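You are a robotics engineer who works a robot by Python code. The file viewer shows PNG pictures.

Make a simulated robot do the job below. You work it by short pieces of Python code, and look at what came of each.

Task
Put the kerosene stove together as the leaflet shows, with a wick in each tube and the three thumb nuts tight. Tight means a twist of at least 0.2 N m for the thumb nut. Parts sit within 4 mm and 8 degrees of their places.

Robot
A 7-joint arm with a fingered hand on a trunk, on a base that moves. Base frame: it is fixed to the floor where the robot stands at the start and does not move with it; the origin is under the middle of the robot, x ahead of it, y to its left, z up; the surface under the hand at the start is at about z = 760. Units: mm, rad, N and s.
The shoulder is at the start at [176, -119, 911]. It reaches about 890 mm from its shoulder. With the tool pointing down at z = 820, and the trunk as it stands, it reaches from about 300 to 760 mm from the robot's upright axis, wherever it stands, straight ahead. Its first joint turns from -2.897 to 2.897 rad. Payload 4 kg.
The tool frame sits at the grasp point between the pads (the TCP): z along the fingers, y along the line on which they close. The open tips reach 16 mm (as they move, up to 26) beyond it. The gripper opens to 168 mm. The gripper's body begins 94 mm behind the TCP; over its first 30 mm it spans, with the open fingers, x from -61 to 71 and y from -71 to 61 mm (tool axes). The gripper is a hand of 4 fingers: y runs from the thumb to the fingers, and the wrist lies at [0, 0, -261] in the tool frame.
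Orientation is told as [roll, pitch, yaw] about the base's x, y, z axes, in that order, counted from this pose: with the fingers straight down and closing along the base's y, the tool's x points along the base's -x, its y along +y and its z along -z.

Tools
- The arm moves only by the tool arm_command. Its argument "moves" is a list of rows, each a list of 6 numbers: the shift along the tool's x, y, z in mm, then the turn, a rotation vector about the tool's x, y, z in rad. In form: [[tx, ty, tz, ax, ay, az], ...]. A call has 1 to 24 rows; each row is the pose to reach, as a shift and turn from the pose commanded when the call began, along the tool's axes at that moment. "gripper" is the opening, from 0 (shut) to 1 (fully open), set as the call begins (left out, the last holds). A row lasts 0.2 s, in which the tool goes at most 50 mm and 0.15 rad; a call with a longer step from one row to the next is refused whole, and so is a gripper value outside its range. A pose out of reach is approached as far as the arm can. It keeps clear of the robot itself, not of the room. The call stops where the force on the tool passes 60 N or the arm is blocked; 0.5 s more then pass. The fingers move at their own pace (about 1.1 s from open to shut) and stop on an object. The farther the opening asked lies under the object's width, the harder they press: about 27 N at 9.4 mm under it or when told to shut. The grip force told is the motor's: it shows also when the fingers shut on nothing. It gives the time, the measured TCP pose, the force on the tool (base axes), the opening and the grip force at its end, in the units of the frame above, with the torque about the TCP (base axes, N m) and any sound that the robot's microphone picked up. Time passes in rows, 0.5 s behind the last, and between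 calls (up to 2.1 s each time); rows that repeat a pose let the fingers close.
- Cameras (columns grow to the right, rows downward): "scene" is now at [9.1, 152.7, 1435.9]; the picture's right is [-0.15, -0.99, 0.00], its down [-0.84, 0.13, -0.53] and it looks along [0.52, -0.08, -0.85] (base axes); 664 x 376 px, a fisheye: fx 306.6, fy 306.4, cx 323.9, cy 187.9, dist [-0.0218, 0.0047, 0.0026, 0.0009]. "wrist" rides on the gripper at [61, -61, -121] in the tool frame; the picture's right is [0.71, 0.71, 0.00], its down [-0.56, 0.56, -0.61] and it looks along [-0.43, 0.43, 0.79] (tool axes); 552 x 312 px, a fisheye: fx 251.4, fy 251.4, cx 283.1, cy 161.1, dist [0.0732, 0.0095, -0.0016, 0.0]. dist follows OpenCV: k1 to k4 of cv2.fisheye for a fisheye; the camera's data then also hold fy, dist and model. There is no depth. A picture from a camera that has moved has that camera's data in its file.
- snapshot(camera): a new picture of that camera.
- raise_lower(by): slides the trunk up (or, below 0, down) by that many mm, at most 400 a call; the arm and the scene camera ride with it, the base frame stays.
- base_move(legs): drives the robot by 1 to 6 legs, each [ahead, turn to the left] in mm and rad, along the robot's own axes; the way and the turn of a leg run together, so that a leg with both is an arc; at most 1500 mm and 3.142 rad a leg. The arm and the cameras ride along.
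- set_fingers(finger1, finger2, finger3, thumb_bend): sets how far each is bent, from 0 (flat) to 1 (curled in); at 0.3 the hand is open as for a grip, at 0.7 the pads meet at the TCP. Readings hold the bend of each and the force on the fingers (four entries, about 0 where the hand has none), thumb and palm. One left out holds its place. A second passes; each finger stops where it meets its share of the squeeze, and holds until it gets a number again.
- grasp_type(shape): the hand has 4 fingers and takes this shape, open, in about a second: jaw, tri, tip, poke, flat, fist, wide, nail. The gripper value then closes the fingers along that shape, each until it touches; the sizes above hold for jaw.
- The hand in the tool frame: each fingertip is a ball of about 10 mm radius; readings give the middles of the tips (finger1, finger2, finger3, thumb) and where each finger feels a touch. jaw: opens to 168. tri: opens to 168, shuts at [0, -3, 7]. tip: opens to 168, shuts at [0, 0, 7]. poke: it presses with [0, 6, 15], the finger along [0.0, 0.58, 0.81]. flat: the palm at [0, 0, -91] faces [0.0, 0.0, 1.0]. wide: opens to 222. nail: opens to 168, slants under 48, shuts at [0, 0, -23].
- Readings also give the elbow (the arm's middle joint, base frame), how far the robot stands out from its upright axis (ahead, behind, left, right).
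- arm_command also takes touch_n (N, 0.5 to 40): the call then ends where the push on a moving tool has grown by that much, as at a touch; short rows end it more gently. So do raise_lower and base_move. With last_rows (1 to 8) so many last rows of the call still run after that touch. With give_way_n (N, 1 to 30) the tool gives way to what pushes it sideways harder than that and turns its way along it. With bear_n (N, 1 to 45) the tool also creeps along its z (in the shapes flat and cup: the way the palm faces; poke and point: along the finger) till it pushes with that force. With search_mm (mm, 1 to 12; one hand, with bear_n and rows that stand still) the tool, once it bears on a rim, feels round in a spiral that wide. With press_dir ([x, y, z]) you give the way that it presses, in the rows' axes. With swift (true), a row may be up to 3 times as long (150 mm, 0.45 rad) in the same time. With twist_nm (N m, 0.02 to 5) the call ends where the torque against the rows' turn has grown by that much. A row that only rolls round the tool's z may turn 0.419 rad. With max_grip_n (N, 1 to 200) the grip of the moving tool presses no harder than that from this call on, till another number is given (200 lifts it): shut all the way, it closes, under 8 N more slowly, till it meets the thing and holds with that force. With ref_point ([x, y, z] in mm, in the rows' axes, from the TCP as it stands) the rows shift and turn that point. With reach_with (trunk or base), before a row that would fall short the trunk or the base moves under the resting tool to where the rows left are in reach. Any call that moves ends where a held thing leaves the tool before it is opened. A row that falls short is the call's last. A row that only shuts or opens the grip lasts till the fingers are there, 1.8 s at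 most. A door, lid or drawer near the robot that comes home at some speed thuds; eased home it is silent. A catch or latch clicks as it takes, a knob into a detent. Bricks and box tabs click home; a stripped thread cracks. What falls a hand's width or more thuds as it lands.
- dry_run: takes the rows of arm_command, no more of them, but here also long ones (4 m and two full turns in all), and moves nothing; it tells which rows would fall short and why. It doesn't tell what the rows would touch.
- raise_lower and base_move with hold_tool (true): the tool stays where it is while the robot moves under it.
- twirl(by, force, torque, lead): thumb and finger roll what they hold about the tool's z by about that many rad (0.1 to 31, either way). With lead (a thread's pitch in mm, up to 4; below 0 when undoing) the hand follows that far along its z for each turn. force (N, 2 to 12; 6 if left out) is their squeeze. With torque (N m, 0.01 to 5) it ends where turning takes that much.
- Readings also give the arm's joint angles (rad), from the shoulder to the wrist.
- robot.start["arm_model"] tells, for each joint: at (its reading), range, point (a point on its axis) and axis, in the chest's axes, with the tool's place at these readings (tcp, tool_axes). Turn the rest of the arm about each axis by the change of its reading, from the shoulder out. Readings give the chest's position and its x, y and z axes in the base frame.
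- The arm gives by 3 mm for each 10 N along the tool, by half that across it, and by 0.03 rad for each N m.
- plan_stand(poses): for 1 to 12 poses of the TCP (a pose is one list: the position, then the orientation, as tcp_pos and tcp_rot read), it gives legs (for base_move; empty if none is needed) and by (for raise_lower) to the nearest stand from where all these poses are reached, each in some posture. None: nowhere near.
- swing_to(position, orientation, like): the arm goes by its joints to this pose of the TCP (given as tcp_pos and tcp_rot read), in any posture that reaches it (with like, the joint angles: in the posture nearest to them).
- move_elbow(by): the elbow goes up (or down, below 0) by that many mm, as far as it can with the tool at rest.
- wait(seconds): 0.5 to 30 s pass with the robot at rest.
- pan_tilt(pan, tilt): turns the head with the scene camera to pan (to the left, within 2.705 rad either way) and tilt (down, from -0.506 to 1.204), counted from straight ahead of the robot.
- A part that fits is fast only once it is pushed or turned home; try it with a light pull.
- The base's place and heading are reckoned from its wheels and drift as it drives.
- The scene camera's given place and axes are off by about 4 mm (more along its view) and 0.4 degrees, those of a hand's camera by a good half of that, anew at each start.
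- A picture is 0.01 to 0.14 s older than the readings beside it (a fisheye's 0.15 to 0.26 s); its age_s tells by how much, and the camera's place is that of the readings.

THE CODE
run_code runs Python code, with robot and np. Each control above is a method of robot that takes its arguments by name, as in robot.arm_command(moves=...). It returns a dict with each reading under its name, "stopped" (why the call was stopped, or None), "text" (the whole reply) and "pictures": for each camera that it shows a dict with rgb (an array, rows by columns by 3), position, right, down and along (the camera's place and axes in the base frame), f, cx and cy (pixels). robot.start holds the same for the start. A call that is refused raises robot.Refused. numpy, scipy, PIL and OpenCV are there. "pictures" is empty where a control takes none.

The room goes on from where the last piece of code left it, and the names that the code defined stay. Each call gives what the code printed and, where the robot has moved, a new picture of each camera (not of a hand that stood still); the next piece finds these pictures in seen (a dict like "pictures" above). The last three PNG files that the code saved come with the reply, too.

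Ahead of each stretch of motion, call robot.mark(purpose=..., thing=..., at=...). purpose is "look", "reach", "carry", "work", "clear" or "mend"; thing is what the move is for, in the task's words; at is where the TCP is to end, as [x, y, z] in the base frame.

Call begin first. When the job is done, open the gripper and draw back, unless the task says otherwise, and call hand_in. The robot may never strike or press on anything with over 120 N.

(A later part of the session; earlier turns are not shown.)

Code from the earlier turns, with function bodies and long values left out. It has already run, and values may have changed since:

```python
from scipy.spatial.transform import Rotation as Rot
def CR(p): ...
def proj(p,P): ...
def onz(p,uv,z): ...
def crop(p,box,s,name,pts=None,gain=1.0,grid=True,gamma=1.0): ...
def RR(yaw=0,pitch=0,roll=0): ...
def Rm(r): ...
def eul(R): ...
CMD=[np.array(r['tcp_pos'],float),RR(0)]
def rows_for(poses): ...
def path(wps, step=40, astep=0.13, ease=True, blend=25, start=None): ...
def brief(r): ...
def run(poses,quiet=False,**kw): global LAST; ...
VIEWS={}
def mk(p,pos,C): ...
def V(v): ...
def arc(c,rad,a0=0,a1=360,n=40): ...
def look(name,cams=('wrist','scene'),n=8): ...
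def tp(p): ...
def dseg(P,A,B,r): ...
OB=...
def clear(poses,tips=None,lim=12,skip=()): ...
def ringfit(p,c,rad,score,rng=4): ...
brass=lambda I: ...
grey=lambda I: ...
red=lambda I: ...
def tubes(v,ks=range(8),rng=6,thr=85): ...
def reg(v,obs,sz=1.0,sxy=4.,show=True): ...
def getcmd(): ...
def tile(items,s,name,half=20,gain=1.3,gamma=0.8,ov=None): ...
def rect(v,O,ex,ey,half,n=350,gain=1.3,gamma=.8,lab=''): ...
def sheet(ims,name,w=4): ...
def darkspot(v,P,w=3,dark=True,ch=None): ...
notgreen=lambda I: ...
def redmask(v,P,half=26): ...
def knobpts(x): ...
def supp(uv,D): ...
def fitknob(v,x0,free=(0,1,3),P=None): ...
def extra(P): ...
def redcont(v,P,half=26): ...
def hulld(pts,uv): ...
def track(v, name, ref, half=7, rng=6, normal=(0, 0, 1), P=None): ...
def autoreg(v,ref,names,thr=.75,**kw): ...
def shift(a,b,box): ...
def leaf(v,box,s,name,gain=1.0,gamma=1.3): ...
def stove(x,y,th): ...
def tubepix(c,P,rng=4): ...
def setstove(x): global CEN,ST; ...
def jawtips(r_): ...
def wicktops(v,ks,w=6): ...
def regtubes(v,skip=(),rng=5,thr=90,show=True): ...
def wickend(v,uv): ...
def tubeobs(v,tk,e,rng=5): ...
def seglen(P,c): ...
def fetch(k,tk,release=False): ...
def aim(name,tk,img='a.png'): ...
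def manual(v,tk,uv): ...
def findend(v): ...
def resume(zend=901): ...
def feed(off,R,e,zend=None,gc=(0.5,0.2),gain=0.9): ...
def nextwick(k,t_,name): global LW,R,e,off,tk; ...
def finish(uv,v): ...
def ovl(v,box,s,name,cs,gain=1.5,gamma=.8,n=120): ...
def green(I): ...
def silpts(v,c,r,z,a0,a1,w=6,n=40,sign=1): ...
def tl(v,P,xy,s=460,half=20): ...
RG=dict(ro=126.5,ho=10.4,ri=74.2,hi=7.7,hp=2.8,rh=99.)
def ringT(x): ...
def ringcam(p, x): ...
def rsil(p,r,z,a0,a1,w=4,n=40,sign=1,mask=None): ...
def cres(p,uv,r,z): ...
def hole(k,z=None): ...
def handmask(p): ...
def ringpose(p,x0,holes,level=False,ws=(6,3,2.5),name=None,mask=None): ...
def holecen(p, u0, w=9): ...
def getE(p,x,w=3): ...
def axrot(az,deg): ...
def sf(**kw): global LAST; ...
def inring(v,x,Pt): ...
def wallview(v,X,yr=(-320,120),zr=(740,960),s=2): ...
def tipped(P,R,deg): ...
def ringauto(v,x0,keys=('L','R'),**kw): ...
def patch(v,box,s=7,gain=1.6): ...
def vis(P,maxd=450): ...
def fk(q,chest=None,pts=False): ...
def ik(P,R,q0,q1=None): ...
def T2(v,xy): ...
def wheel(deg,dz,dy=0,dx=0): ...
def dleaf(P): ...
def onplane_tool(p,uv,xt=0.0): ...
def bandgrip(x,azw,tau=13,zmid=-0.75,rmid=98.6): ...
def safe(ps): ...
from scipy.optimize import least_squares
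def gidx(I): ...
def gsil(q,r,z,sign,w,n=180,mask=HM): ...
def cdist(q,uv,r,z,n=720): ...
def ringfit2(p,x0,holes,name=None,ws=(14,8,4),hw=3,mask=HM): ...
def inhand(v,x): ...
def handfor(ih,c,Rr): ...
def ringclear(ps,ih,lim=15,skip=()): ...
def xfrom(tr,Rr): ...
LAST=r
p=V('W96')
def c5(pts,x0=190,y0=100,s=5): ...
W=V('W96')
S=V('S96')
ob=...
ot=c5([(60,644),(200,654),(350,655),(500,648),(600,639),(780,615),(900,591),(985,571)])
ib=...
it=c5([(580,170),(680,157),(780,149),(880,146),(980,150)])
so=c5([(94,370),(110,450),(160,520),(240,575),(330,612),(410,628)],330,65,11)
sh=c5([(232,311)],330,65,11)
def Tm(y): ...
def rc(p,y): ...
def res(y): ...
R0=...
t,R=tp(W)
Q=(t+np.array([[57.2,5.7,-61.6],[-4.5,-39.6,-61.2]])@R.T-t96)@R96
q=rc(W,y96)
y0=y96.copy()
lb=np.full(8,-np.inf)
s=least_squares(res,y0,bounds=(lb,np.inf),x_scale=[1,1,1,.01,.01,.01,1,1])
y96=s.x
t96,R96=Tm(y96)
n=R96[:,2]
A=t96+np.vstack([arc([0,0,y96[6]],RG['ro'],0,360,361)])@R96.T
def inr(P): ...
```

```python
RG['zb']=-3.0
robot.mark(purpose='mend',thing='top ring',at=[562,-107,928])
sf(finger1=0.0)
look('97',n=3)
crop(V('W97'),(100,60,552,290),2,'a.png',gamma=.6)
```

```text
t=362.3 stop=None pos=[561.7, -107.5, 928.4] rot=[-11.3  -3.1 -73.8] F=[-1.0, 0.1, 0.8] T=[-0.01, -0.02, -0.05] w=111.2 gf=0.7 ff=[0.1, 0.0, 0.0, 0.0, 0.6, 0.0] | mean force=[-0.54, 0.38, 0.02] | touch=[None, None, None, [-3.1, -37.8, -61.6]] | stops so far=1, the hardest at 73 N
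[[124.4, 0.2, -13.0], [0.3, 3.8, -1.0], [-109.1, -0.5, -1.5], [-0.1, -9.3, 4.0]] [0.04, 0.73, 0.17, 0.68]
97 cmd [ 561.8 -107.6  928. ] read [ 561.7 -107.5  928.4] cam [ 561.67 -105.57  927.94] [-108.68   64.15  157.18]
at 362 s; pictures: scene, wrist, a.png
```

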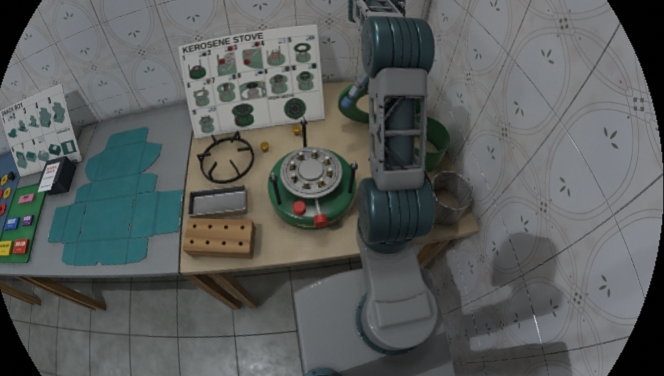

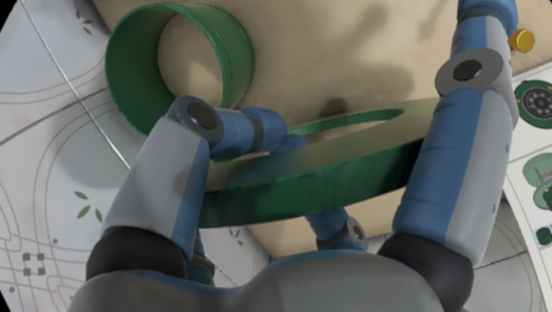

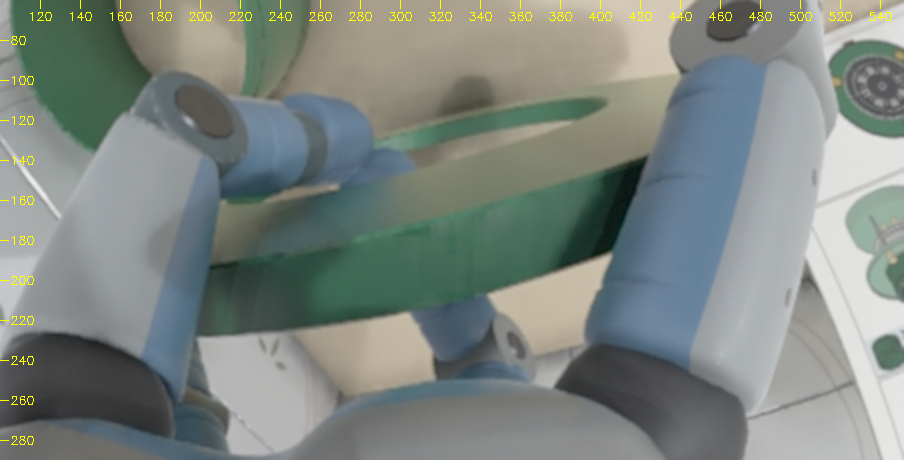

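```python
import types
def gnames(f):
    out=set(); st=[f.__code__]
    while st:
        c=st.pop(); out|=set(c.co_names); st+=[k for k in c.co_consts if isinstance(k,types.CodeType)]
    return out
G_=globals(); use={}
fs={k:v for k,v in G_.items() if isinstance(v,types.FunctionType) and v.__globals__ is G_}
fs.update({'OB:'+k:v for k,v in OB.items()})
for k,f in fs.items():
    for nme in gnames(f):
        if nme in G_ and not callable(G_[nme]) and not isinstance(G_[nme],types.ModuleType): use.setdefault(nme,[]).append(k)
for k,v in use.items(): print(k,v[:8],str(G_[k])[:70].replace('\n',' '))
```

```text
robot ['snap', 'show', 'brief', 'run', 'dry', 'getcmd', 'fetch', 'sf'] <__main__.Robot object at 0x7fce4bfbc980>
T ['CR', 'ray', 'eul', 'rows_for', 'path', 'tipsw', 'mk', 'toolpose'] [[ 124.2    -0.35  -12.01]  [   0.2    45.42    6.56]  [-123.8    -1.3
R0 ['RR', 'Rm', 'eul'] [[ 0.32 -0.16  0.93]  [-0.27  0.93  0.25]  [-0.91 -0.33  0.26]]
CMD ['rows_for', 'path', 'sync', 'run', 'look', 'getcmd', 'feed', 'fetch'] [array([ 561.8, -107.6,  928. ]), array([[-0.28,  0.94, -0.18],       
r_ ['rows_for', 'silres', 'BA', 'extra', 'fitcirc', 'handpts', 'ex0', 'reg'] [199.3   3.   67.5   6.9  -4.5   6.5   5.4]
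LAST ['sync', 'run', 'look', 'clear', 'getcmd', 'fk', 'resume', 'sf'] {'stopped': None, 'text': 'time_s: 362.3\ntcp_pos: [561.7, -107.5, 928
LOG ['run', 'nextwick', 'sf'] ["time_s: 5.4\ntcp_pos: [488.3, -47.9, 928.7]\ntcp_rot: [-0.002, 0.0, 
VIEWS ['look', 'BA', 'V', 'reg', 'tile', 'rect', 'darkspot', 'redmask'] {'S0': {'position': array([   9.1,  152.7, 1435.9]), 'right': array([-
ob ['res'] [[205.6 195. ]  [225.6 195.6]  [249.6 194.4]  [273.6 191.8]  [297.6 18
S ['res'] {'position': array([ -22.15,  157.07, 1457.14]), 'right': array([-0.15
so ['res'] [[338.09  98.18]  [339.55 105.45]  [344.09 111.82]  [351.36 116.82]  [
W ['res'] {'position': array([ 510.59,  -50.92, 1054.2 ]), 'right': array([ 0.47
ib ['res'] [[241.6 158.6]  [265.6 157.2]  [293.6 154.4]  [313.6 151.4]  [341.6 14
RG ['res', 'hole', 'ringpose', 'getE', 'ringfit2'] {'ro': 123.76, 'ho': 9.86, 'ri': 71.95, 'hi': 6.72, 'hp': 2.57, 'rh': 
sh ['res'] [[350.64  92.82]]
ot ['res'] [[201.6 228.4]  [229.6 230.4]  [259.6 230.6]  [289.6 229.2]  [309.6 22
it ['res'] [[305.6 133.6]  [325.6 131. ]  [345.6 129.4]  [365.6 128.8]  [385.6 12
CN ['toolpose', 'cal', 'silres', 'WTc', 'rel', 'tp'] [[ 0.71 -0.56 -0.43]  [ 0.71  0.56  0.43]  [ 0.   -0.61  0.79]]
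TN ['toolpose', 'cal', 'silres', 'WTc', 'rel', 'tp'] [  61.  -61. -121.]
MW ['cal', 'BA', 'WTc', 'rel', 'tp'] [-1.18  2.48  0.48 -0.    0.    0.  ]
MS ['cal', 'BA'] [ -3.65  -3.42 -10.06  -0.     0.01  -0.01]
dirs ['silres', 'handpts'] [[ 1.  0.]  [ 0.  1.]  [-1.  0.]  [ 0. -1.]]
W0 ['silres'] {'position': array([ 363.6, -172. , 1240.2]), 'right': array([-0.71,  
sil ['silres'] {3: array([[129.19,  11.44],        [137.06,   8.31],        [144.56, 
OBS ['BA', 'track'] {'cap': {'S0': (370.4, 158.8), 'W0': (278.4, 82.0), 'W4': (276.9, 66.0
PTS ['BA', 'tubes', 'reg', 'track', 'setstove', 'regtubes', 'tubeobs', 'fetch'] {'cap': array([489.21, -54.17, 777.83]), 'nutB': array([581.07,  84.2 
DV ['BA', 'V', 'reg', 'regtubes', 'tubeobs'] {'S0': array([ 0.07,  0.17, -0.01,  0.  ,  0.  ,  0.  ]), 'W0': array(
x ['BA', 'fitcirc', 'ringfit', 'reg', 'fitknob', 'track', 'findend', 'ringpose'] [ 710.33 -114.22  760.5    -0.01    0.      0.04]
OB ['clear', 'ringclear'] {'table': <function <lambda> at 0x7fce3b451080>, 'tank': <function <la
Dn ['fitknob'] [[ 1.    0.  ]  [ 0.99  0.13]  [ 0.97  0.26]  [ 0.92  0.38]  [ 0.87  0
Dn2 ['hulld'] [[ 1.    0.  ]  [ 1.    0.03]  [ 1.    0.07]  [ 0.99  0.1 ]  [ 0.99  0
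AM ['fk'] {'at': [0.79587, -0.82502, -0.18134, 1.43134, 0.00035, 1.89159, -1.542
LEAF ['leaf'] (array([ 778.89,  462.84, 1028.73]), array([ 0.03, -1.  , -0.  ]), arr
RTUBE ['stove'] 44.72637753427934
ZT ['stove'] 866.4848855822601
POST ['setstove', 'fetch', 'OB:postF', 'OB:postR', 'OB:postL'] {'F': array([490.45, 123.  ]), 'R': array([345.94,  30.71]), 'L': arra
CEN ['setstove', 'OB:tank', 'OB:deck', 'OB:boss'] [391.55 118.57]
ST ['setstove'] [391.55 118.57   0.04]
WICK ['wicktops', 'fetch', 'OB:wicks'] {'B0': array([290.6 , 296.16, 879.74]), 'B1': array([296.47, 337.19, 8
INTUBE ['regtubes', 'tubeobs', 'nextwick', 'OB:wicks'] {'t3', 't5', 't6', 't0', 't4', 't2', 't7', 't1'}
LW ['wickend', 'feed', 'findend', 'nextwick', 'finish'] 109.95
YAWT ['fetch', 'resume'] {'t0': 58, 't1': 3, 't2': 12, 't3': 40, 't4': 52, 't5': -2, 't6': 12}
INRACK ['fetch', 'OB:wicks'] set()
BIAS ['fetch'] [1.3 1.3]
tk ['resume', 'nextwick', 'finish'] t5
off ['nextwick'] [ -4.69   3.39 -12.39]
R ['nextwick', 'inr'] [[-0.28  0.94 -0.17]  [ 0.96  0.27 -0.11]  [-0.05 -0.2  -0.98]]
top58 ['rs'] [(232, 290), (240, 230), (270, 180), (305, 145), (345, 130), (390, 145
ft58 ['rs'] [(195, 115), (160, 103), (120, 118), (90, 160), (78, 205), (92, 250), 
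hb58 ['rs'] [(265, 100), (225, 118), (185, 160), (158, 210), (147, 265), (160, 310
p ['rs'] {'position': array([ 510.59,  -50.92, 1054.2 ]), 'right': array([ 0.47
z0 ['rs'] 765.3
HA ['hole', 'ringpose'] {'F': 0, 'L': 120, 'R': 240}
PIV ['tipped'] [ 843. -115.  766.]
P_ ['T2'] [581.07  84.2  776.38]
THW ['wheel'] [ 601.73 -130.1   769.11]
Rn ['wheel'] [[-0.18  0.95 -0.24]  [ 0.98  0.14 -0.16]  [-0.12 -0.27 -0.96]]
P1 ['wheel'] [626.52 -93.44 807.51]
W_ ['dleaf', 'OB:leaflet'] 415.38284670423633
ex_ ['dleaf', 'OB:leaflet'] [ 0.03 -1.   -0.  ]
O_ ['dleaf', 'OB:leaflet'] [ 778.89  462.84 1028.73]
H_ ['dleaf', 'OB:leaflet'] 296.1412056650873
nl ['dleaf', 'OB:leaflet'] [-0.88 -0.02  0.48]
ey_ ['dleaf', 'OB:leaflet'] [-0.48 -0.01 -0.88]
t96 ['inr'] [ 581.53 -102.28  880.79]
R96 ['inr'] [[ 0.27  0.27  0.92]  [-0.11  0.96 -0.25]  [-0.96 -0.04  0.29]]
t ['inr'] [ 561.69 -105.47  927.94]
at 362 s; pictures: none, as the robot has not moved
```

```python
R0=np.diag([-1.,1,-1]); print(np.degrees(eul(CMD[1])),np.degrees(LAST['tcp_rot']),np.abs(Rm(LAST)-CMD[1]).max())
for k in ('W97','S97'): VIEWS[k]['R']=Rm(LAST)
crop(V('W97'),(190,85,450,245),4,'a.png',gamma=.6)
crop(V('S97'),(330,65,430,135),11,'b.png',gamma=.6)
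```

```text
[-11.52  -3.04 -73.74] [-11.29  -3.09 -73.8 ] 0.003944604280705921
at 362 s; pictures: a.png, b.png
```

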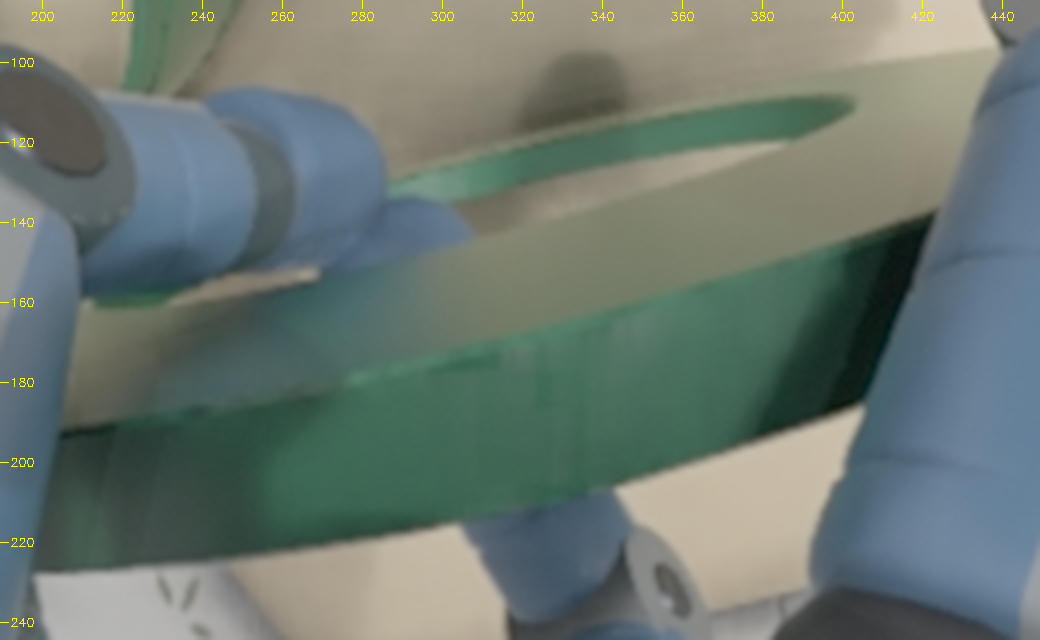

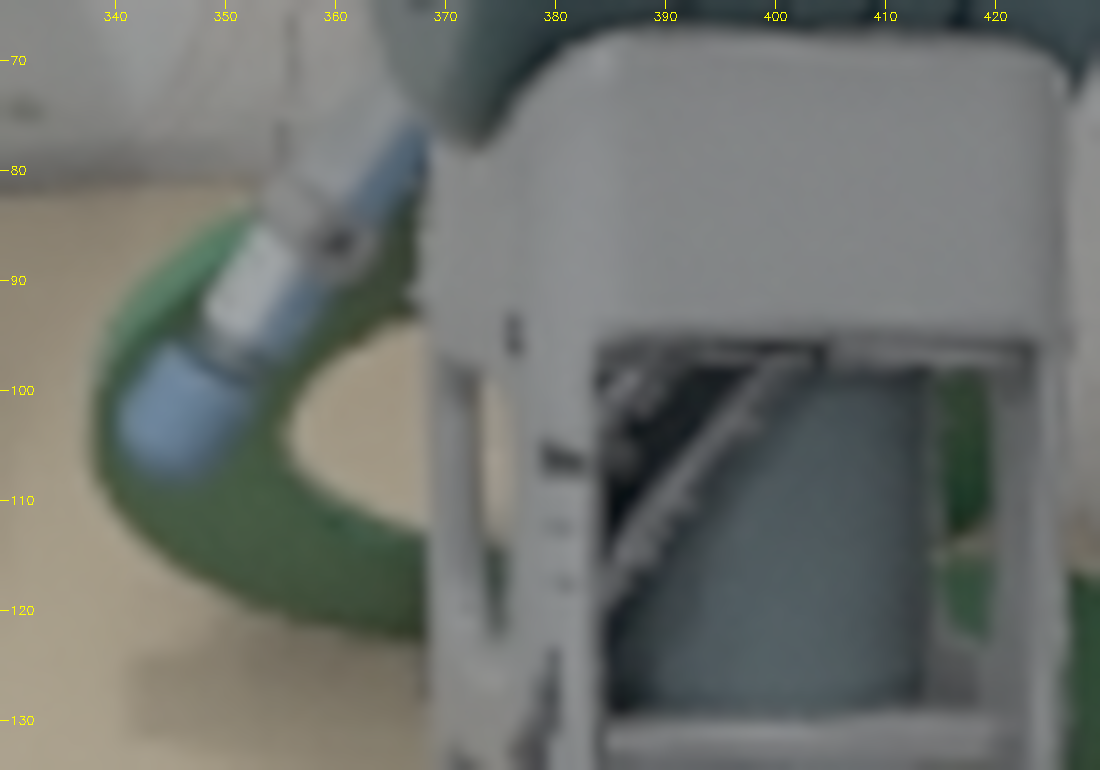

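```python
CIRC={'ob':(RG['ro'],-3.0),'ot':(RG['ro'],RG['ho']),'ib':(RG['ri'],-3.0),'it':(RG['ri'],6.3)}
def fitman(y0_,obs,holes=()):
    # obs: list of (view, circle key, pixels, weight); holes: (view, key, z, pixel, weight)
    def f(y):
        o=[w*cdist(rc(V(v),y),np.array(uv,float),*CIRC[k]) for v,k,uv,w in obs]
        o+=[w*(proj(rc(V(v),y),hole(k,z)).ravel()-np.array(uv)) for v,k,z,uv,w in holes]
        o.append(0.3*Rot.from_matrix(Tm(y0_)[1].T@Tm(y)[1]).as_rotvec()[2:]); return np.concatenate(o)
    s=least_squares(f,np.array(y0_[:6],float),x_scale=[1,1,1,.01,.01,.01],loss='soft_l1'); print('rms',np.sqrt((s.fun**2).mean()).round(2),'max',np.abs(s.fun).max().round(2)); return s.x
def report(y,v):
    tr,Rr=Tm(y); n_=Rr[:,2]; A_=tr+arc([0,0,-3],RG['ro'],0,360,361)@Rr.T
    print('centre',tr.round(1),'tilt',np.degrees(np.arccos(n_[2])).round(1),'normal az',np.degrees(np.arctan2(n_[1],n_[0])).round(1),'lowest',A_[A_[:,2].argmin()].round(1),'at ring az',A_[:,2].argmin())
    t_,R_=tp(V(v)); Q=(t_+V(v)['tips']@R_.T-tr)@Rr; print(np.c_[np.hypot(Q[:,0],Q[:,1]),np.degrees(np.arctan2(Q[:,1],Q[:,0]))%360,Q[:,2]].round(1).tolist())
    nt=R_.T@n_; print('in tool: centre',(R_.T@(tr-t_)).round(1),'normal',nt.round(2),'twist',np.degrees(np.arcsin(nt[0])).round(1))
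def ringpts(p_,y): q=rc(p_,y); return np.vstack([proj(q,arc([0,0,z],r,0,360,200)) for r,z in CIRC.values()])
c4=lambda a:c5(a,190,85,4)
y97=fitman(y96,[('W97','ob',c4([(70,432),(200,409),(350,375),(500,341),(650,300),(800,253),(925,214),(900,58),(980,49)]),1),
 ('W97','ot',c4([(50,573),(200,563),(330,546),(450,525),(640,478),(750,444),(855,408)]),1),
 ('W97','ib',c4([(130,306),(220,299),(310,281),(480,237),(600,205),(700,176),(800,137),(852,103),(800,95),(700,107),(560,136),(420,175)]),1),
 ('W97','it',c4([(480,197),(600,166),(700,148),(770,141)]),1),
 ('S97','ob',c5([(90,450),(115,520),(170,575),(260,613),(340,632),(410,638)],330,65,11),.3)])
report(y97,'W97')
```

```text
rms 0.3 max 0.58
centre [ 580.1 -101.5  880.3] tilt 72.5 normal az -8.4 lowest [ 614.2 -105.8  761.4] at ring az 5
[[129.4, 128.1, -48.1], [50.1, 190.1, 0.8], [114.5, 251.9, 42.9], [52.6, 196.7, -11.6]]
in tool: centre [ 1.3 27.8 43. ] normal [-0.41  0.79 -0.44] twist -24.5
at 362 s; pictures: none, as the robot has not moved
```

```python
Bc=np.array([614.2,-105.8,760.5]); azn=-8.4; uh=-np.array([np.cos(np.radians(azn)),np.sin(np.radians(azn)),0])
def Eat(th): return Bc+195.7*(np.cos(np.radians(th))*uh+np.sin(np.radians(th))*np.array([0,0,1.]))
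def slerp(Ra,Rb,f): return Ra@Rot.from_rotvec(Rot.from_matrix(Ra.T@Rb).as_rotvec()*f).as_matrix()
Ra=CMD[1]; Rb=RR(-75); dcm=CMD[0]-tp(V('W97'))[0]; print('cmd minus camera-based tcp',dcm)
wps=[]
for th,f in ((74,.15),(79,.45),(85,.8),(90.5,1)):
    Rk=slerp(Ra,Rb,f); wps.append((Eat(th)-Rk@np.array([0,-7,-11.])+dcm*.5,Rk))
Psq=np.array([622.7,-107,939.])+dcm*.5; Rsq=RR(-98.4)
ps1=path(wps,step=10,astep=0.05,blend=6)
ps2=path([(wps[-1][0]+[0.5,-0.5,-4],RR(-78)),(Psq,Rsq)],step=6,astep=0.11,blend=3,start=wps[-1])
ps=ps1+[ps1[-1]]+ps2; print(len(ps),[w[0].round(1).tolist() for w in wps],clear(ps,tips=[[124,0,-13],[0,4,-1],[-124,0,-13],[0,-10,3]],lim=30))
if safe(ps):
    robot.mark(purpose='mend',thing='top ring',at=Psq.round().tolist())
    sf(finger3=0.0)
    r=run(ps+[ps[-1]]); print(r['fingertips'])
    look('98',n=3)
    crop(V('W98'),(100,0,552,290),2,'a.png',gamma=.6)
```

```text
cmd minus camera-based tcp [ 0.13 -2.03  0.06]
16 [[565.9, -98.1, 936.6], [582.9, -100.2, 940.9], [603.7, -102.7, 944.2], [622.7, -105.3, 945.2]] {}
t=363.8 stop=None pos=[561.7, -107.5, 928.4] rot=[-11.3  -3.1 -73.8] F=[-0.4, -0.5, -0.3] T=[0.0, -0.08, 0.0] w=113.3 gf=0.1 ff=[0.0, 0.0, 0.1, 0.0, 0.5, 0.0] | mean force=[-0.53, 0.08, 0.26] | touch=[None, None, None, [-3.9, -37.7, -61.0]] | stops so far=1, the hardest at 73 N
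[[125.5, 0.0, -15.2], [0.3, 3.8, -1.0], [-125.1, 0.1, -14.0], [-0.1, -9.3, 4.0]] [0.0, 0.73, 0.04, 0.68]
t=367.9 stop=None pos=[621.2, -106.5, 937.0] rot=[  0.2   0.  -98.3] F=[-0.4, 0.0, 0.2] T=[0.02, 0.01, 0.0] w=113.3 gf=0.1 ff=[0.0, 0.0, 0.0, 0.0, 0.1, 0.1] | joints allow a turn about the tool's z of=[4.363, -2.967] | stops so far=1, the hardest at 73 N
   cmd-meas [ 1.56 -1.52  2.03] q [-0.257, 0.592, 0.543, 1.19, -0.003, 1.407, -0.185] elbow [347.7, -13.5, 1209.9] chest z 1001.7
[[125.5, 0.0, -15.2], [0.3, 3.8, -1.0], [-125.6, -0.2, -14.8], [-0.1, -9.3, 4.0]]
98 cmd [ 622.76 -108.02  939.03] read [ 621.2 -106.5  937. ] cam [ 620.48 -106.67  936.79] [  0.21   0.04 -98.32]
at 368 s; pictures: scene, wrist, a.png
```

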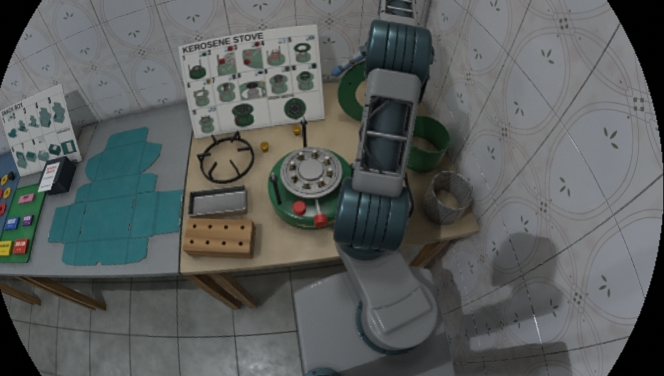

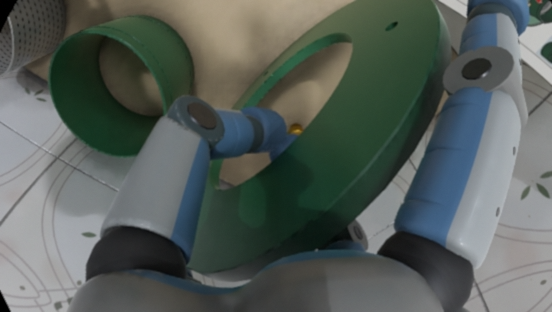

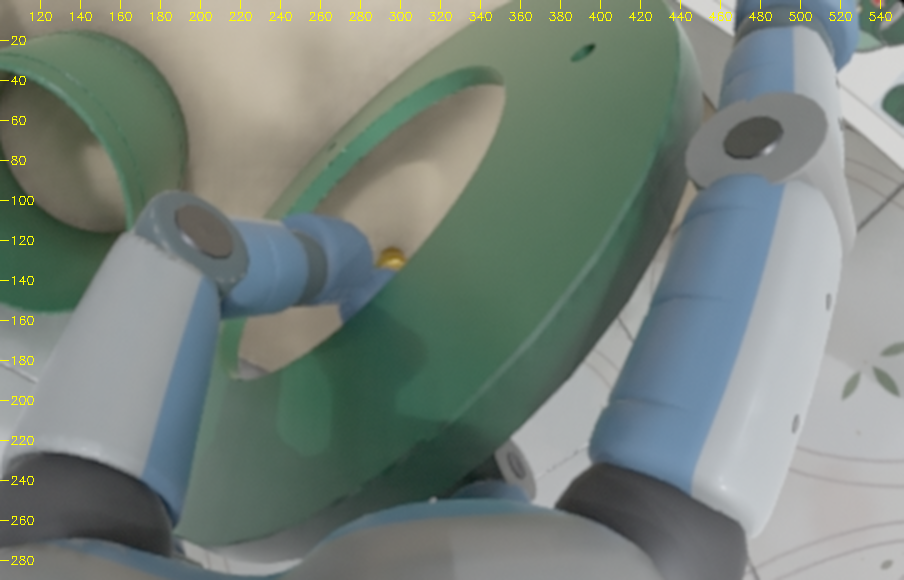

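```python
c2=lambda a:c5(a,100,0,2)
Ri=Rot.from_euler('z',-8,degrees=True).as_matrix()@Rot.from_euler('y',90,degrees=True).as_matrix()@Rot.from_euler('z',-5,degrees=True).as_matrix()
y98=fitman(np.r_[617,-106,884.3,Rot.from_matrix(Ri).as_rotvec()],[('W98','ib',c2([(504,90),(495,135),(470,190),(420,250),(345,322),(300,353),(250,378),(222,345),(290,213),(350,148),(410,98),(470,68)]),1),
 ('W98','it',c2([(320,207),(380,143),(440,101),(490,84)]),1),('W98','ob',c2([(270,215),(340,125),(420,50),(485,2),(680,40),(630,210),(540,325),(460,402),(220,543)]),.5),('W98','ot',c2([(630,300),(570,378),(510,437)]),1)],
 [('W98','L',-3,c2([(582,52)])[0],2)])
report(y98,'W98')
crop(V('W98'),(100,0,552,290),2,'a.png',gamma=.6,pts=ringpts(V('W98'),y98))
```

```text
rms 1.19 max 3.24
centre [ 616.4 -108.2  884.6] tilt 90.1 normal az -8.2 lowest [ 613.3 -107.8  760.9] at ring az 8
[[144.3, 125.9, 3.9], [53.2, 185.4, 7.5], [140.4, 249.6, 3.1], [48.2, 185.6, -5.6]]
in tool: centre [-2.2 -4.  52.1] normal [0.   1.   0.01] twist 0.1
at 368 s; pictures: a.png
```

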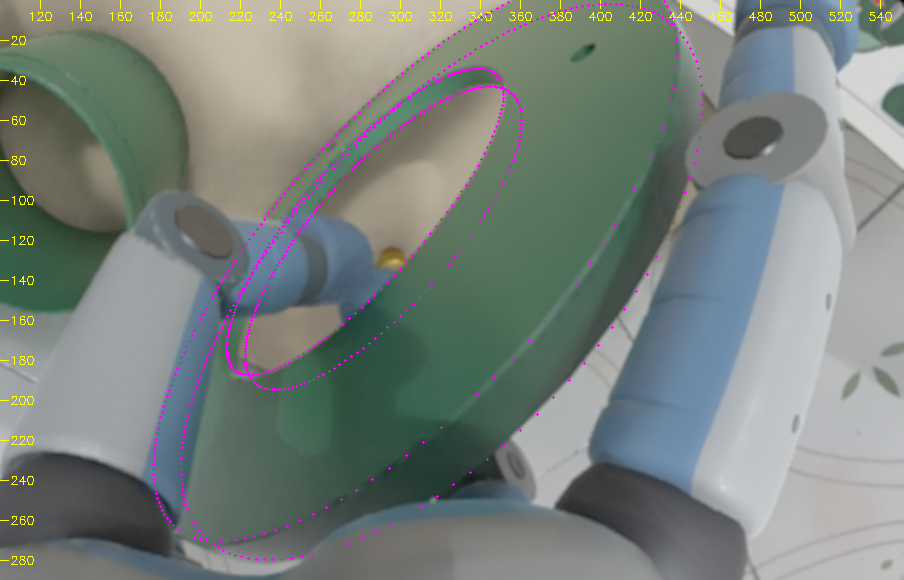

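```python
def vseat(psi):
    # lowest seat of the band's section in the V of thumb and finger 2; gives the inner bottom corner (tool y,z)
    a=np.radians(psi); er_=np.array([-np.cos(a),-np.sin(a)]); ez_=np.array([np.sin(a),-np.cos(a)])
    C_=np.array([[0,0],[0,9.3],[51.8,0],[51.8,12.9]])@np.array([er_,ez_]); best=None
    for yy in np.arange(-15,35,.25):
        Y=C_[:,0]+yy; zmax=np.minimum(-4.2+(Y+6.0)/0.948,-9.3-(Y-1.1)/1.154)-C_[:,1]; z=min(zmax.min(),-5)
        if best is None or z>best[1]+1e-9: best=(yy,z)
    return np.array(best)
for psi in (105,90,70,50,40,30,20,10,0): print(psi,vseat(psi).round(1))
TIPF=np.array([490.45,123.0,947.]); AZ=2.56
def lay(th,rc_=99.1,lean=0,tip=TIPF,az=AZ,dx=0):
    u=-np.array([np.cos(np.radians(az)),np.sin(np.radians(az)),0]); T_=np.radians(th)
    E=tip-u*(2.5 if th>15 else 0)+(72+rc_)*(np.cos(T_)*u+np.sin(T_)*np.array([0,0,1.])); R_=axrot(az,-lean)@RR(az-90); c=vseat(th+lean)
    return E-R_@np.array([dx,c[0],c[1]]),R_
for lean in (0,12,20):
    P_1,R_1=lay(90,110,lean); P_1=P_1+[22,0,0]
    print(lean,P_1.round(),robot.dry_run(moves=rows_for([(CMD[0]+[0,0,60],CMD[1]),(P_1+[40,-80,-20],R_1),(P_1,R_1),lay(70,110,lean*.7),lay(50,100,lean*.3),lay(25),lay(0,tip=TIPF-[0,0,19])]))['text'][:330])
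```

```text
105 [-10.8  -9.2]
90 [-9.8 -8.2]
70 [-7.8 -6. ]
50 [-6.8 -5. ]
40 [-1.  -7.5]
30 [  5.8 -13.3]
20 [ 12.  -18.8]
10 [ 18.  -23.9]
0 [ 23.  -28.3]
0 [ 525.  124. 1121.] every row is in reach
fingertips at the last pose, as now bent (base frame): [[288.0, 241.0, 912.0], [298.0, 115.0, 898.0], [300.0, -10.0, 913.0], [285.0, 114.0, 894.0]]
12 [ 527.  124. 1122.] every row is in reach
fingertips at the last pose, as now bent (base frame): [[288.0, 241.0, 912.0], [298.0, 115.0, 898.0], [300.0, -10.0, 913.0], [285.0, 114.0, 894.0]]
20 [ 529.  124. 1124.] every row is in reach
fingertips at the last pose, as now bent (base frame): [[288.0, 241.0, 912.0], [298.0, 115.0, 898.0], [300.0, -10.0, 913.0], [285.0, 114.0, 894.0]]
at 368 s; pictures: scene, wrist
```

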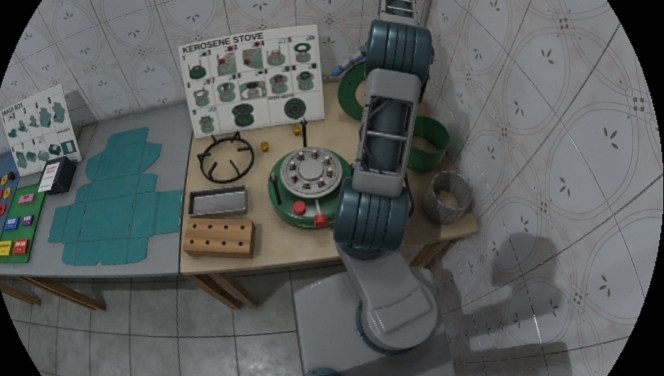

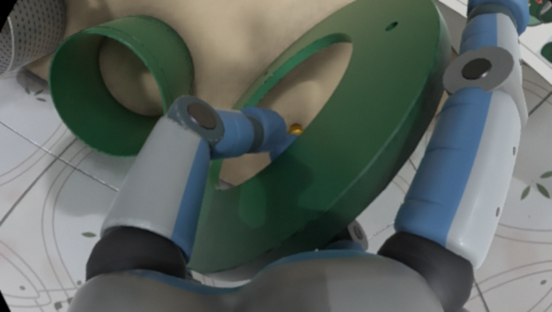

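```python
c1=CMD[0].copy(); Rq=CMD[1]; ex,ey=Rq[:,0],Rq[:,1]
a1=c1+4.5*ex+2.0*ey+[0,0,8]
psA=[(c1+2.5*ex+1*ey+[0,0,4],Rq),(a1,Rq),(a1+[0,0,3.5],Rq),(a1+[0,0,7]-1*ex,Rq),(a1+[0,0,12]-3*ex,Rq)]
P_1,R_1=lay(90,110); Pend=P_1+[16,0,0]
psB=path([(a1+[-8,2,75],Rq),((565,10,1108),slerp(Rq,R_1,.7)),((Pend[0]+14,Pend[1]-15,Pend[2]),R_1),(Pend,R_1)],step=22,astep=0.04,blend=35,start=psA[-1])
ps=psA+psB; print(len(ps),Pend)
ihh=(np.array([0,-6.8,63.8]),np.array([[0,1,0],[0,0,1],[1,0,0.]]))
print(ringclear(ps[4:],ihh,25),clear(ps,lim=25))
if safe(ps):
    robot.mark(purpose='carry',thing='top ring',at=Pend.round().tolist())
    r=run(ps+[ps[-1]]*2); print(r['fingertips'])
    look('99',n=3)
    crop(V('W99'),(100,0,552,290),2,'a.png',gamma=.6)
```

```text
22 [ 518.69  123.55 1120.84]
{'table': (11.2, [625.0, -107.0, 959.0]), 'postF': (9.4, [519.0, 124.0, 1121.0])} {}
t=373.2 stop=None pos=[517.3, 124.8, 1117.7] rot=[  0.2  -0.3 -87.4] F=[0.4, -0.2, -3.7] T=[0.0, 0.0, -0.02] w=113.2 gf=0.1 ff=[0.0, 0.0, 0.0, 0.1, 0.1, 0.1] | mean force=[-0.12, 0.11, -3.29] | joints allow a turn about the tool's z of=[2.967, -3.316] | stops so far=1, the hardest at 73 N
   cmd-meas [ 1.39 -1.25  3.14] q [-0.339, 0.131, 0.152, 1.103, -0.017, 1.885, 0.178] elbow [260.6, 70.6, 1255.4] chest z 1001.2
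[[125.5, 0.0, -15.2], [0.4, 1.3, 0.3], [-125.6, -0.2, -14.8], [-0.2, -8.2, 3.2]]
99 cmd [ 518.69  123.55 1120.84] read [ 517.3  124.8 1117.7] cam [ 516.85  125.08 1117.6 ] [  0.07  -0.3  -87.34]
at 376 s; pictures: scene, wrist, a.png
```

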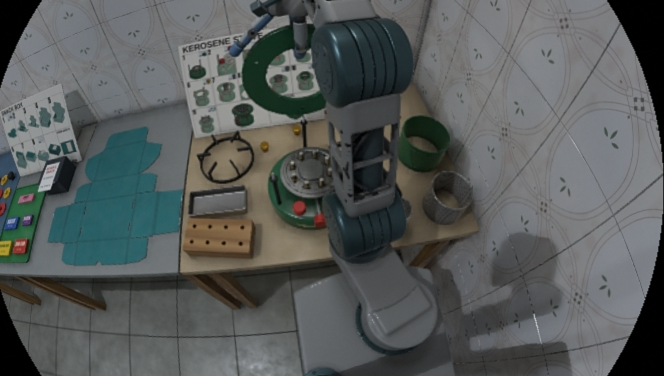

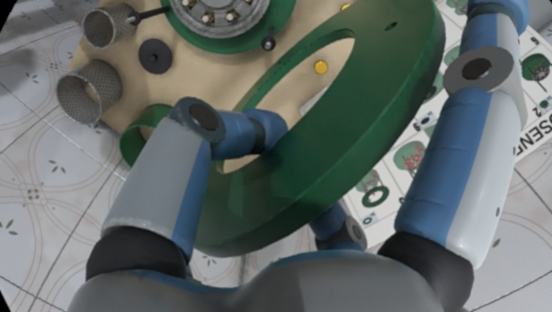

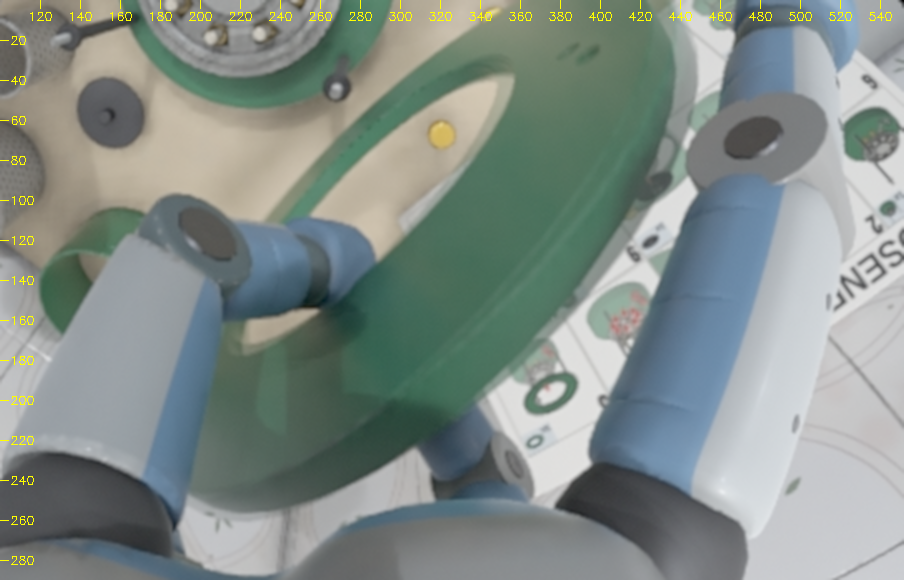

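```python
r=robot.wait(seconds=2.0); LAST=r; brief(r); print(r['fingertips'])
look('100',n=4)
crop(V('W100'),(100,0,552,290),2,'a.png',gamma=.6)
crop(V('W100'),(240,10,340,100),10,'b.png',gamma=.6)
crop(V('S100'),(230,10,350,170),6,'c.png',gamma=.6)
```

```text
t=378.0 stop=None pos=[517.3, 124.8, 1117.6] rot=[  0.1  -0.3 -87.4] F=[0.6, 0.0, -3.1] T=[0.01, 0.03, 0.01] w=113.2 gf=0.1 ff=[0.0, 0.1, 0.0, 0.0, 0.0, 0.0] | mean force=[-0.07, -0.13, -3.17] | stops so far=1, the hardest at 73 N
[[125.5, 0.0, -15.2], [0.4, 1.3, 0.3], [-125.6, -0.2, -14.8], [-0.2, -8.2, 3.2]]
100 cmd [ 518.69  123.55 1120.84] read [ 517.3  124.8 1117.6] cam [ 516.85  124.98 1117.6 ] [  0.07  -0.3  -87.34]
at 378 s; pictures: scene, wrist, a.png, b.png, c.png
```

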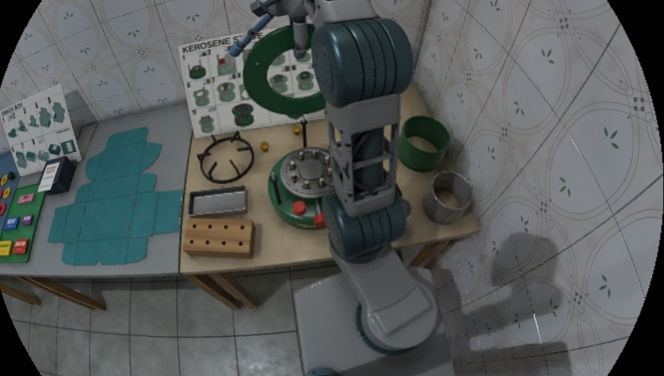

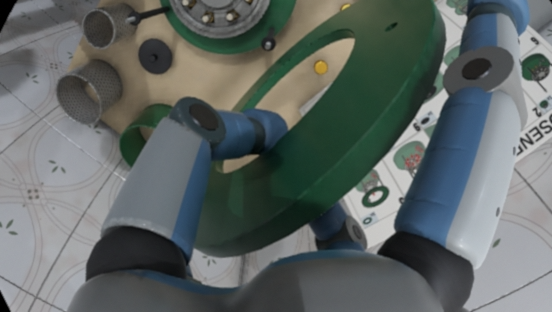

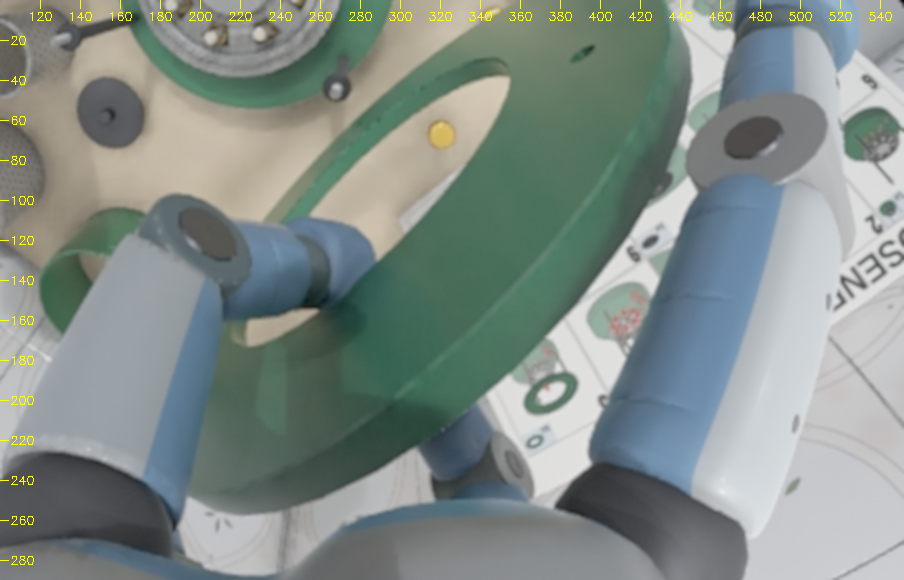

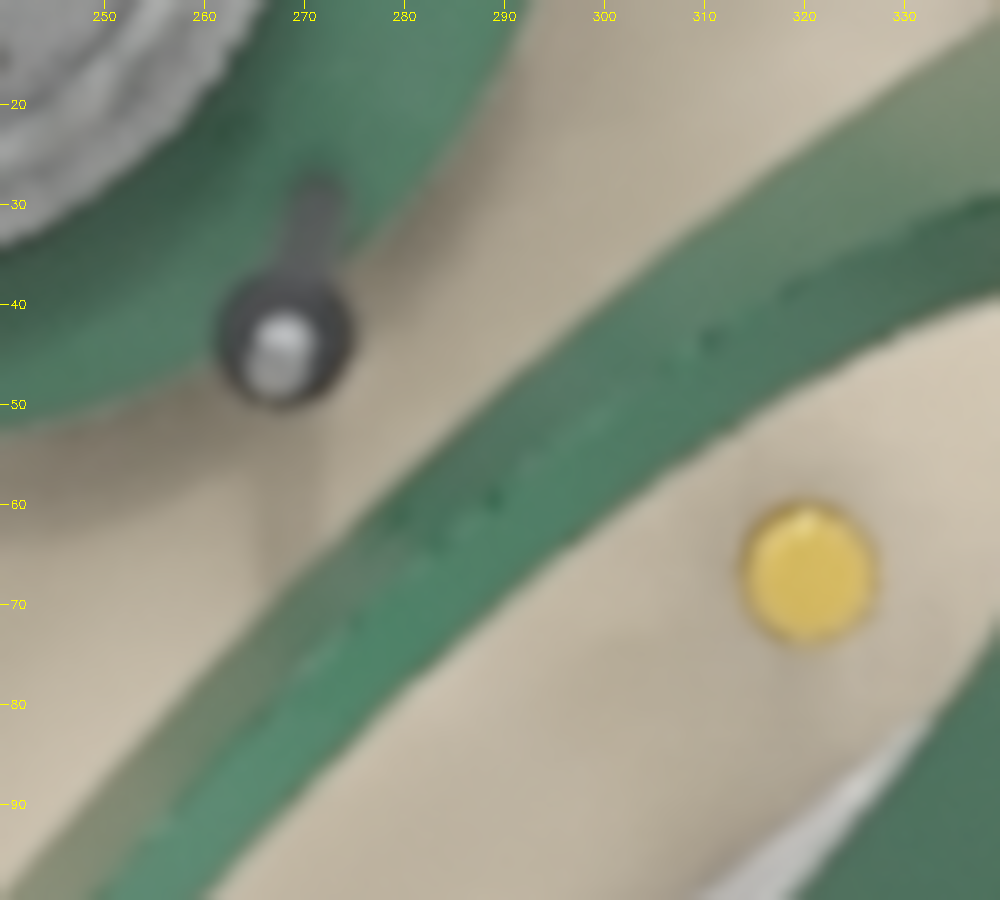

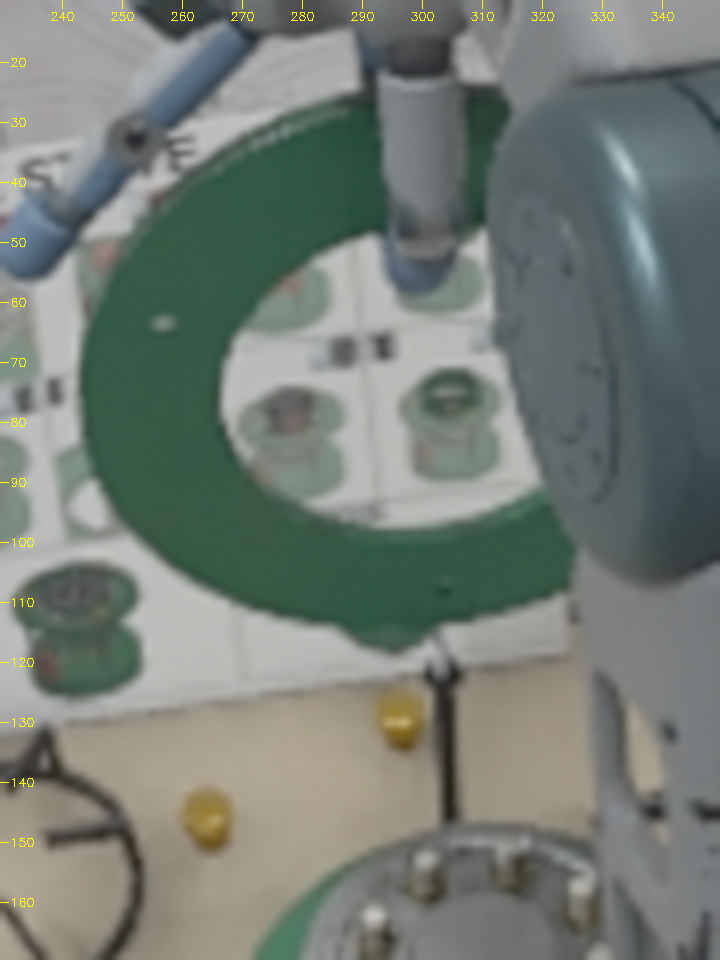

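```python
Ri=Rot.from_euler('z',2.5,degrees=True).as_matrix()@Rot.from_euler('y',90,degrees=True).as_matrix()
c10=lambda a:c5(a,240,10,10); c6=lambda a:c5(a,230,10,6)
y100=fitman(np.r_[510,124,1054,Rot.from_matrix(Ri).as_rotvec()],[('W100','ib',c2([(511,80),(498,125),(470,175),(420,230),(378,264),(320,308),(280,333),(248,346)])  ,1),('W100','ib',c10([(990,200),(790,290),(600,410),(320,660),(160,820)]),.5),
 ('W100','it',c10([(980,300),(800,385),(600,530),(400,700),(230,870)]),1),('W100','ob',np.vstack([c10([(20,868),(200,680),(400,478),(600,305),(800,150),(980,28)]),c2([(668,40),(650,130),(600,210),(520,295),(430,372)])]),.7),('W100','ot',c2([(692,70),(630,245),(560,330),(490,397),(400,458),(320,497),(250,513)]),1),
 ('S100','ob',c6([(80,380),(100,470),(160,550),(240,602),(320,623),(480,618),(560,597)]),.3)],
 [('W100','L',-3,c2([(582,53)])[0],2),('S100','F',-3,c6([(443,589)])[0],.5),('S100','L',-1,c6([(163,323)])[0],.5)])
report(y100,'W100')
tr,Rr=Tm(y100); hF=tr+Rr@hole('F',-3); print('hole F',hF,proj(V('W100'),hF),proj(V('S100'),hF))
st=onz(V('W100'),(267.3,46.3),947); print('stud',st,onz(V('W100'),(267.6,43.3),927.8),'proj in scene',proj(V('S100'),st),proj(V('S100'),st-[0,0,19]))
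print('R stud',onz(V('W100'),(128,21.5),947))
crop(V('S100'),(285,95,325,135),20,'c.png',gamma=.6,pts=[proj(V('S100'),q_) for q_ in (hF,st,st-[0,0,19])])
crop(V('W100'),(100,0,552,290),2,'a.png',gamma=.6,pts=ringpts(V('W100'),y100))
```

```text
rms 1.2 max 3.17
centre [ 513.5  126.5 1053.7] tilt 89.0 normal az 0.8 lowest [512.5 127.4 929.9] at ring az 5
[[146.7, 126.9, 0.6], [63.5, 185.6, 5.7], [149.7, 242.6, 8.6], [60.8, 186.5, -3.8]]
in tool: centre [ 2.  -3.4 63.9] normal [-0.03  1.   -0.02] twist -1.9
hole F [512.23 118.61 954.9 ] [274.83  65.65] [303.58 107.17]
stud [491.23 126.3  947.  ] [491.17 125.4  927.8 ] proj in scene [301.37 115.94] [301.7  121.52]
R stud [349.35  34.12 947.  ]
at 378 s; pictures: c.png, a.png
```

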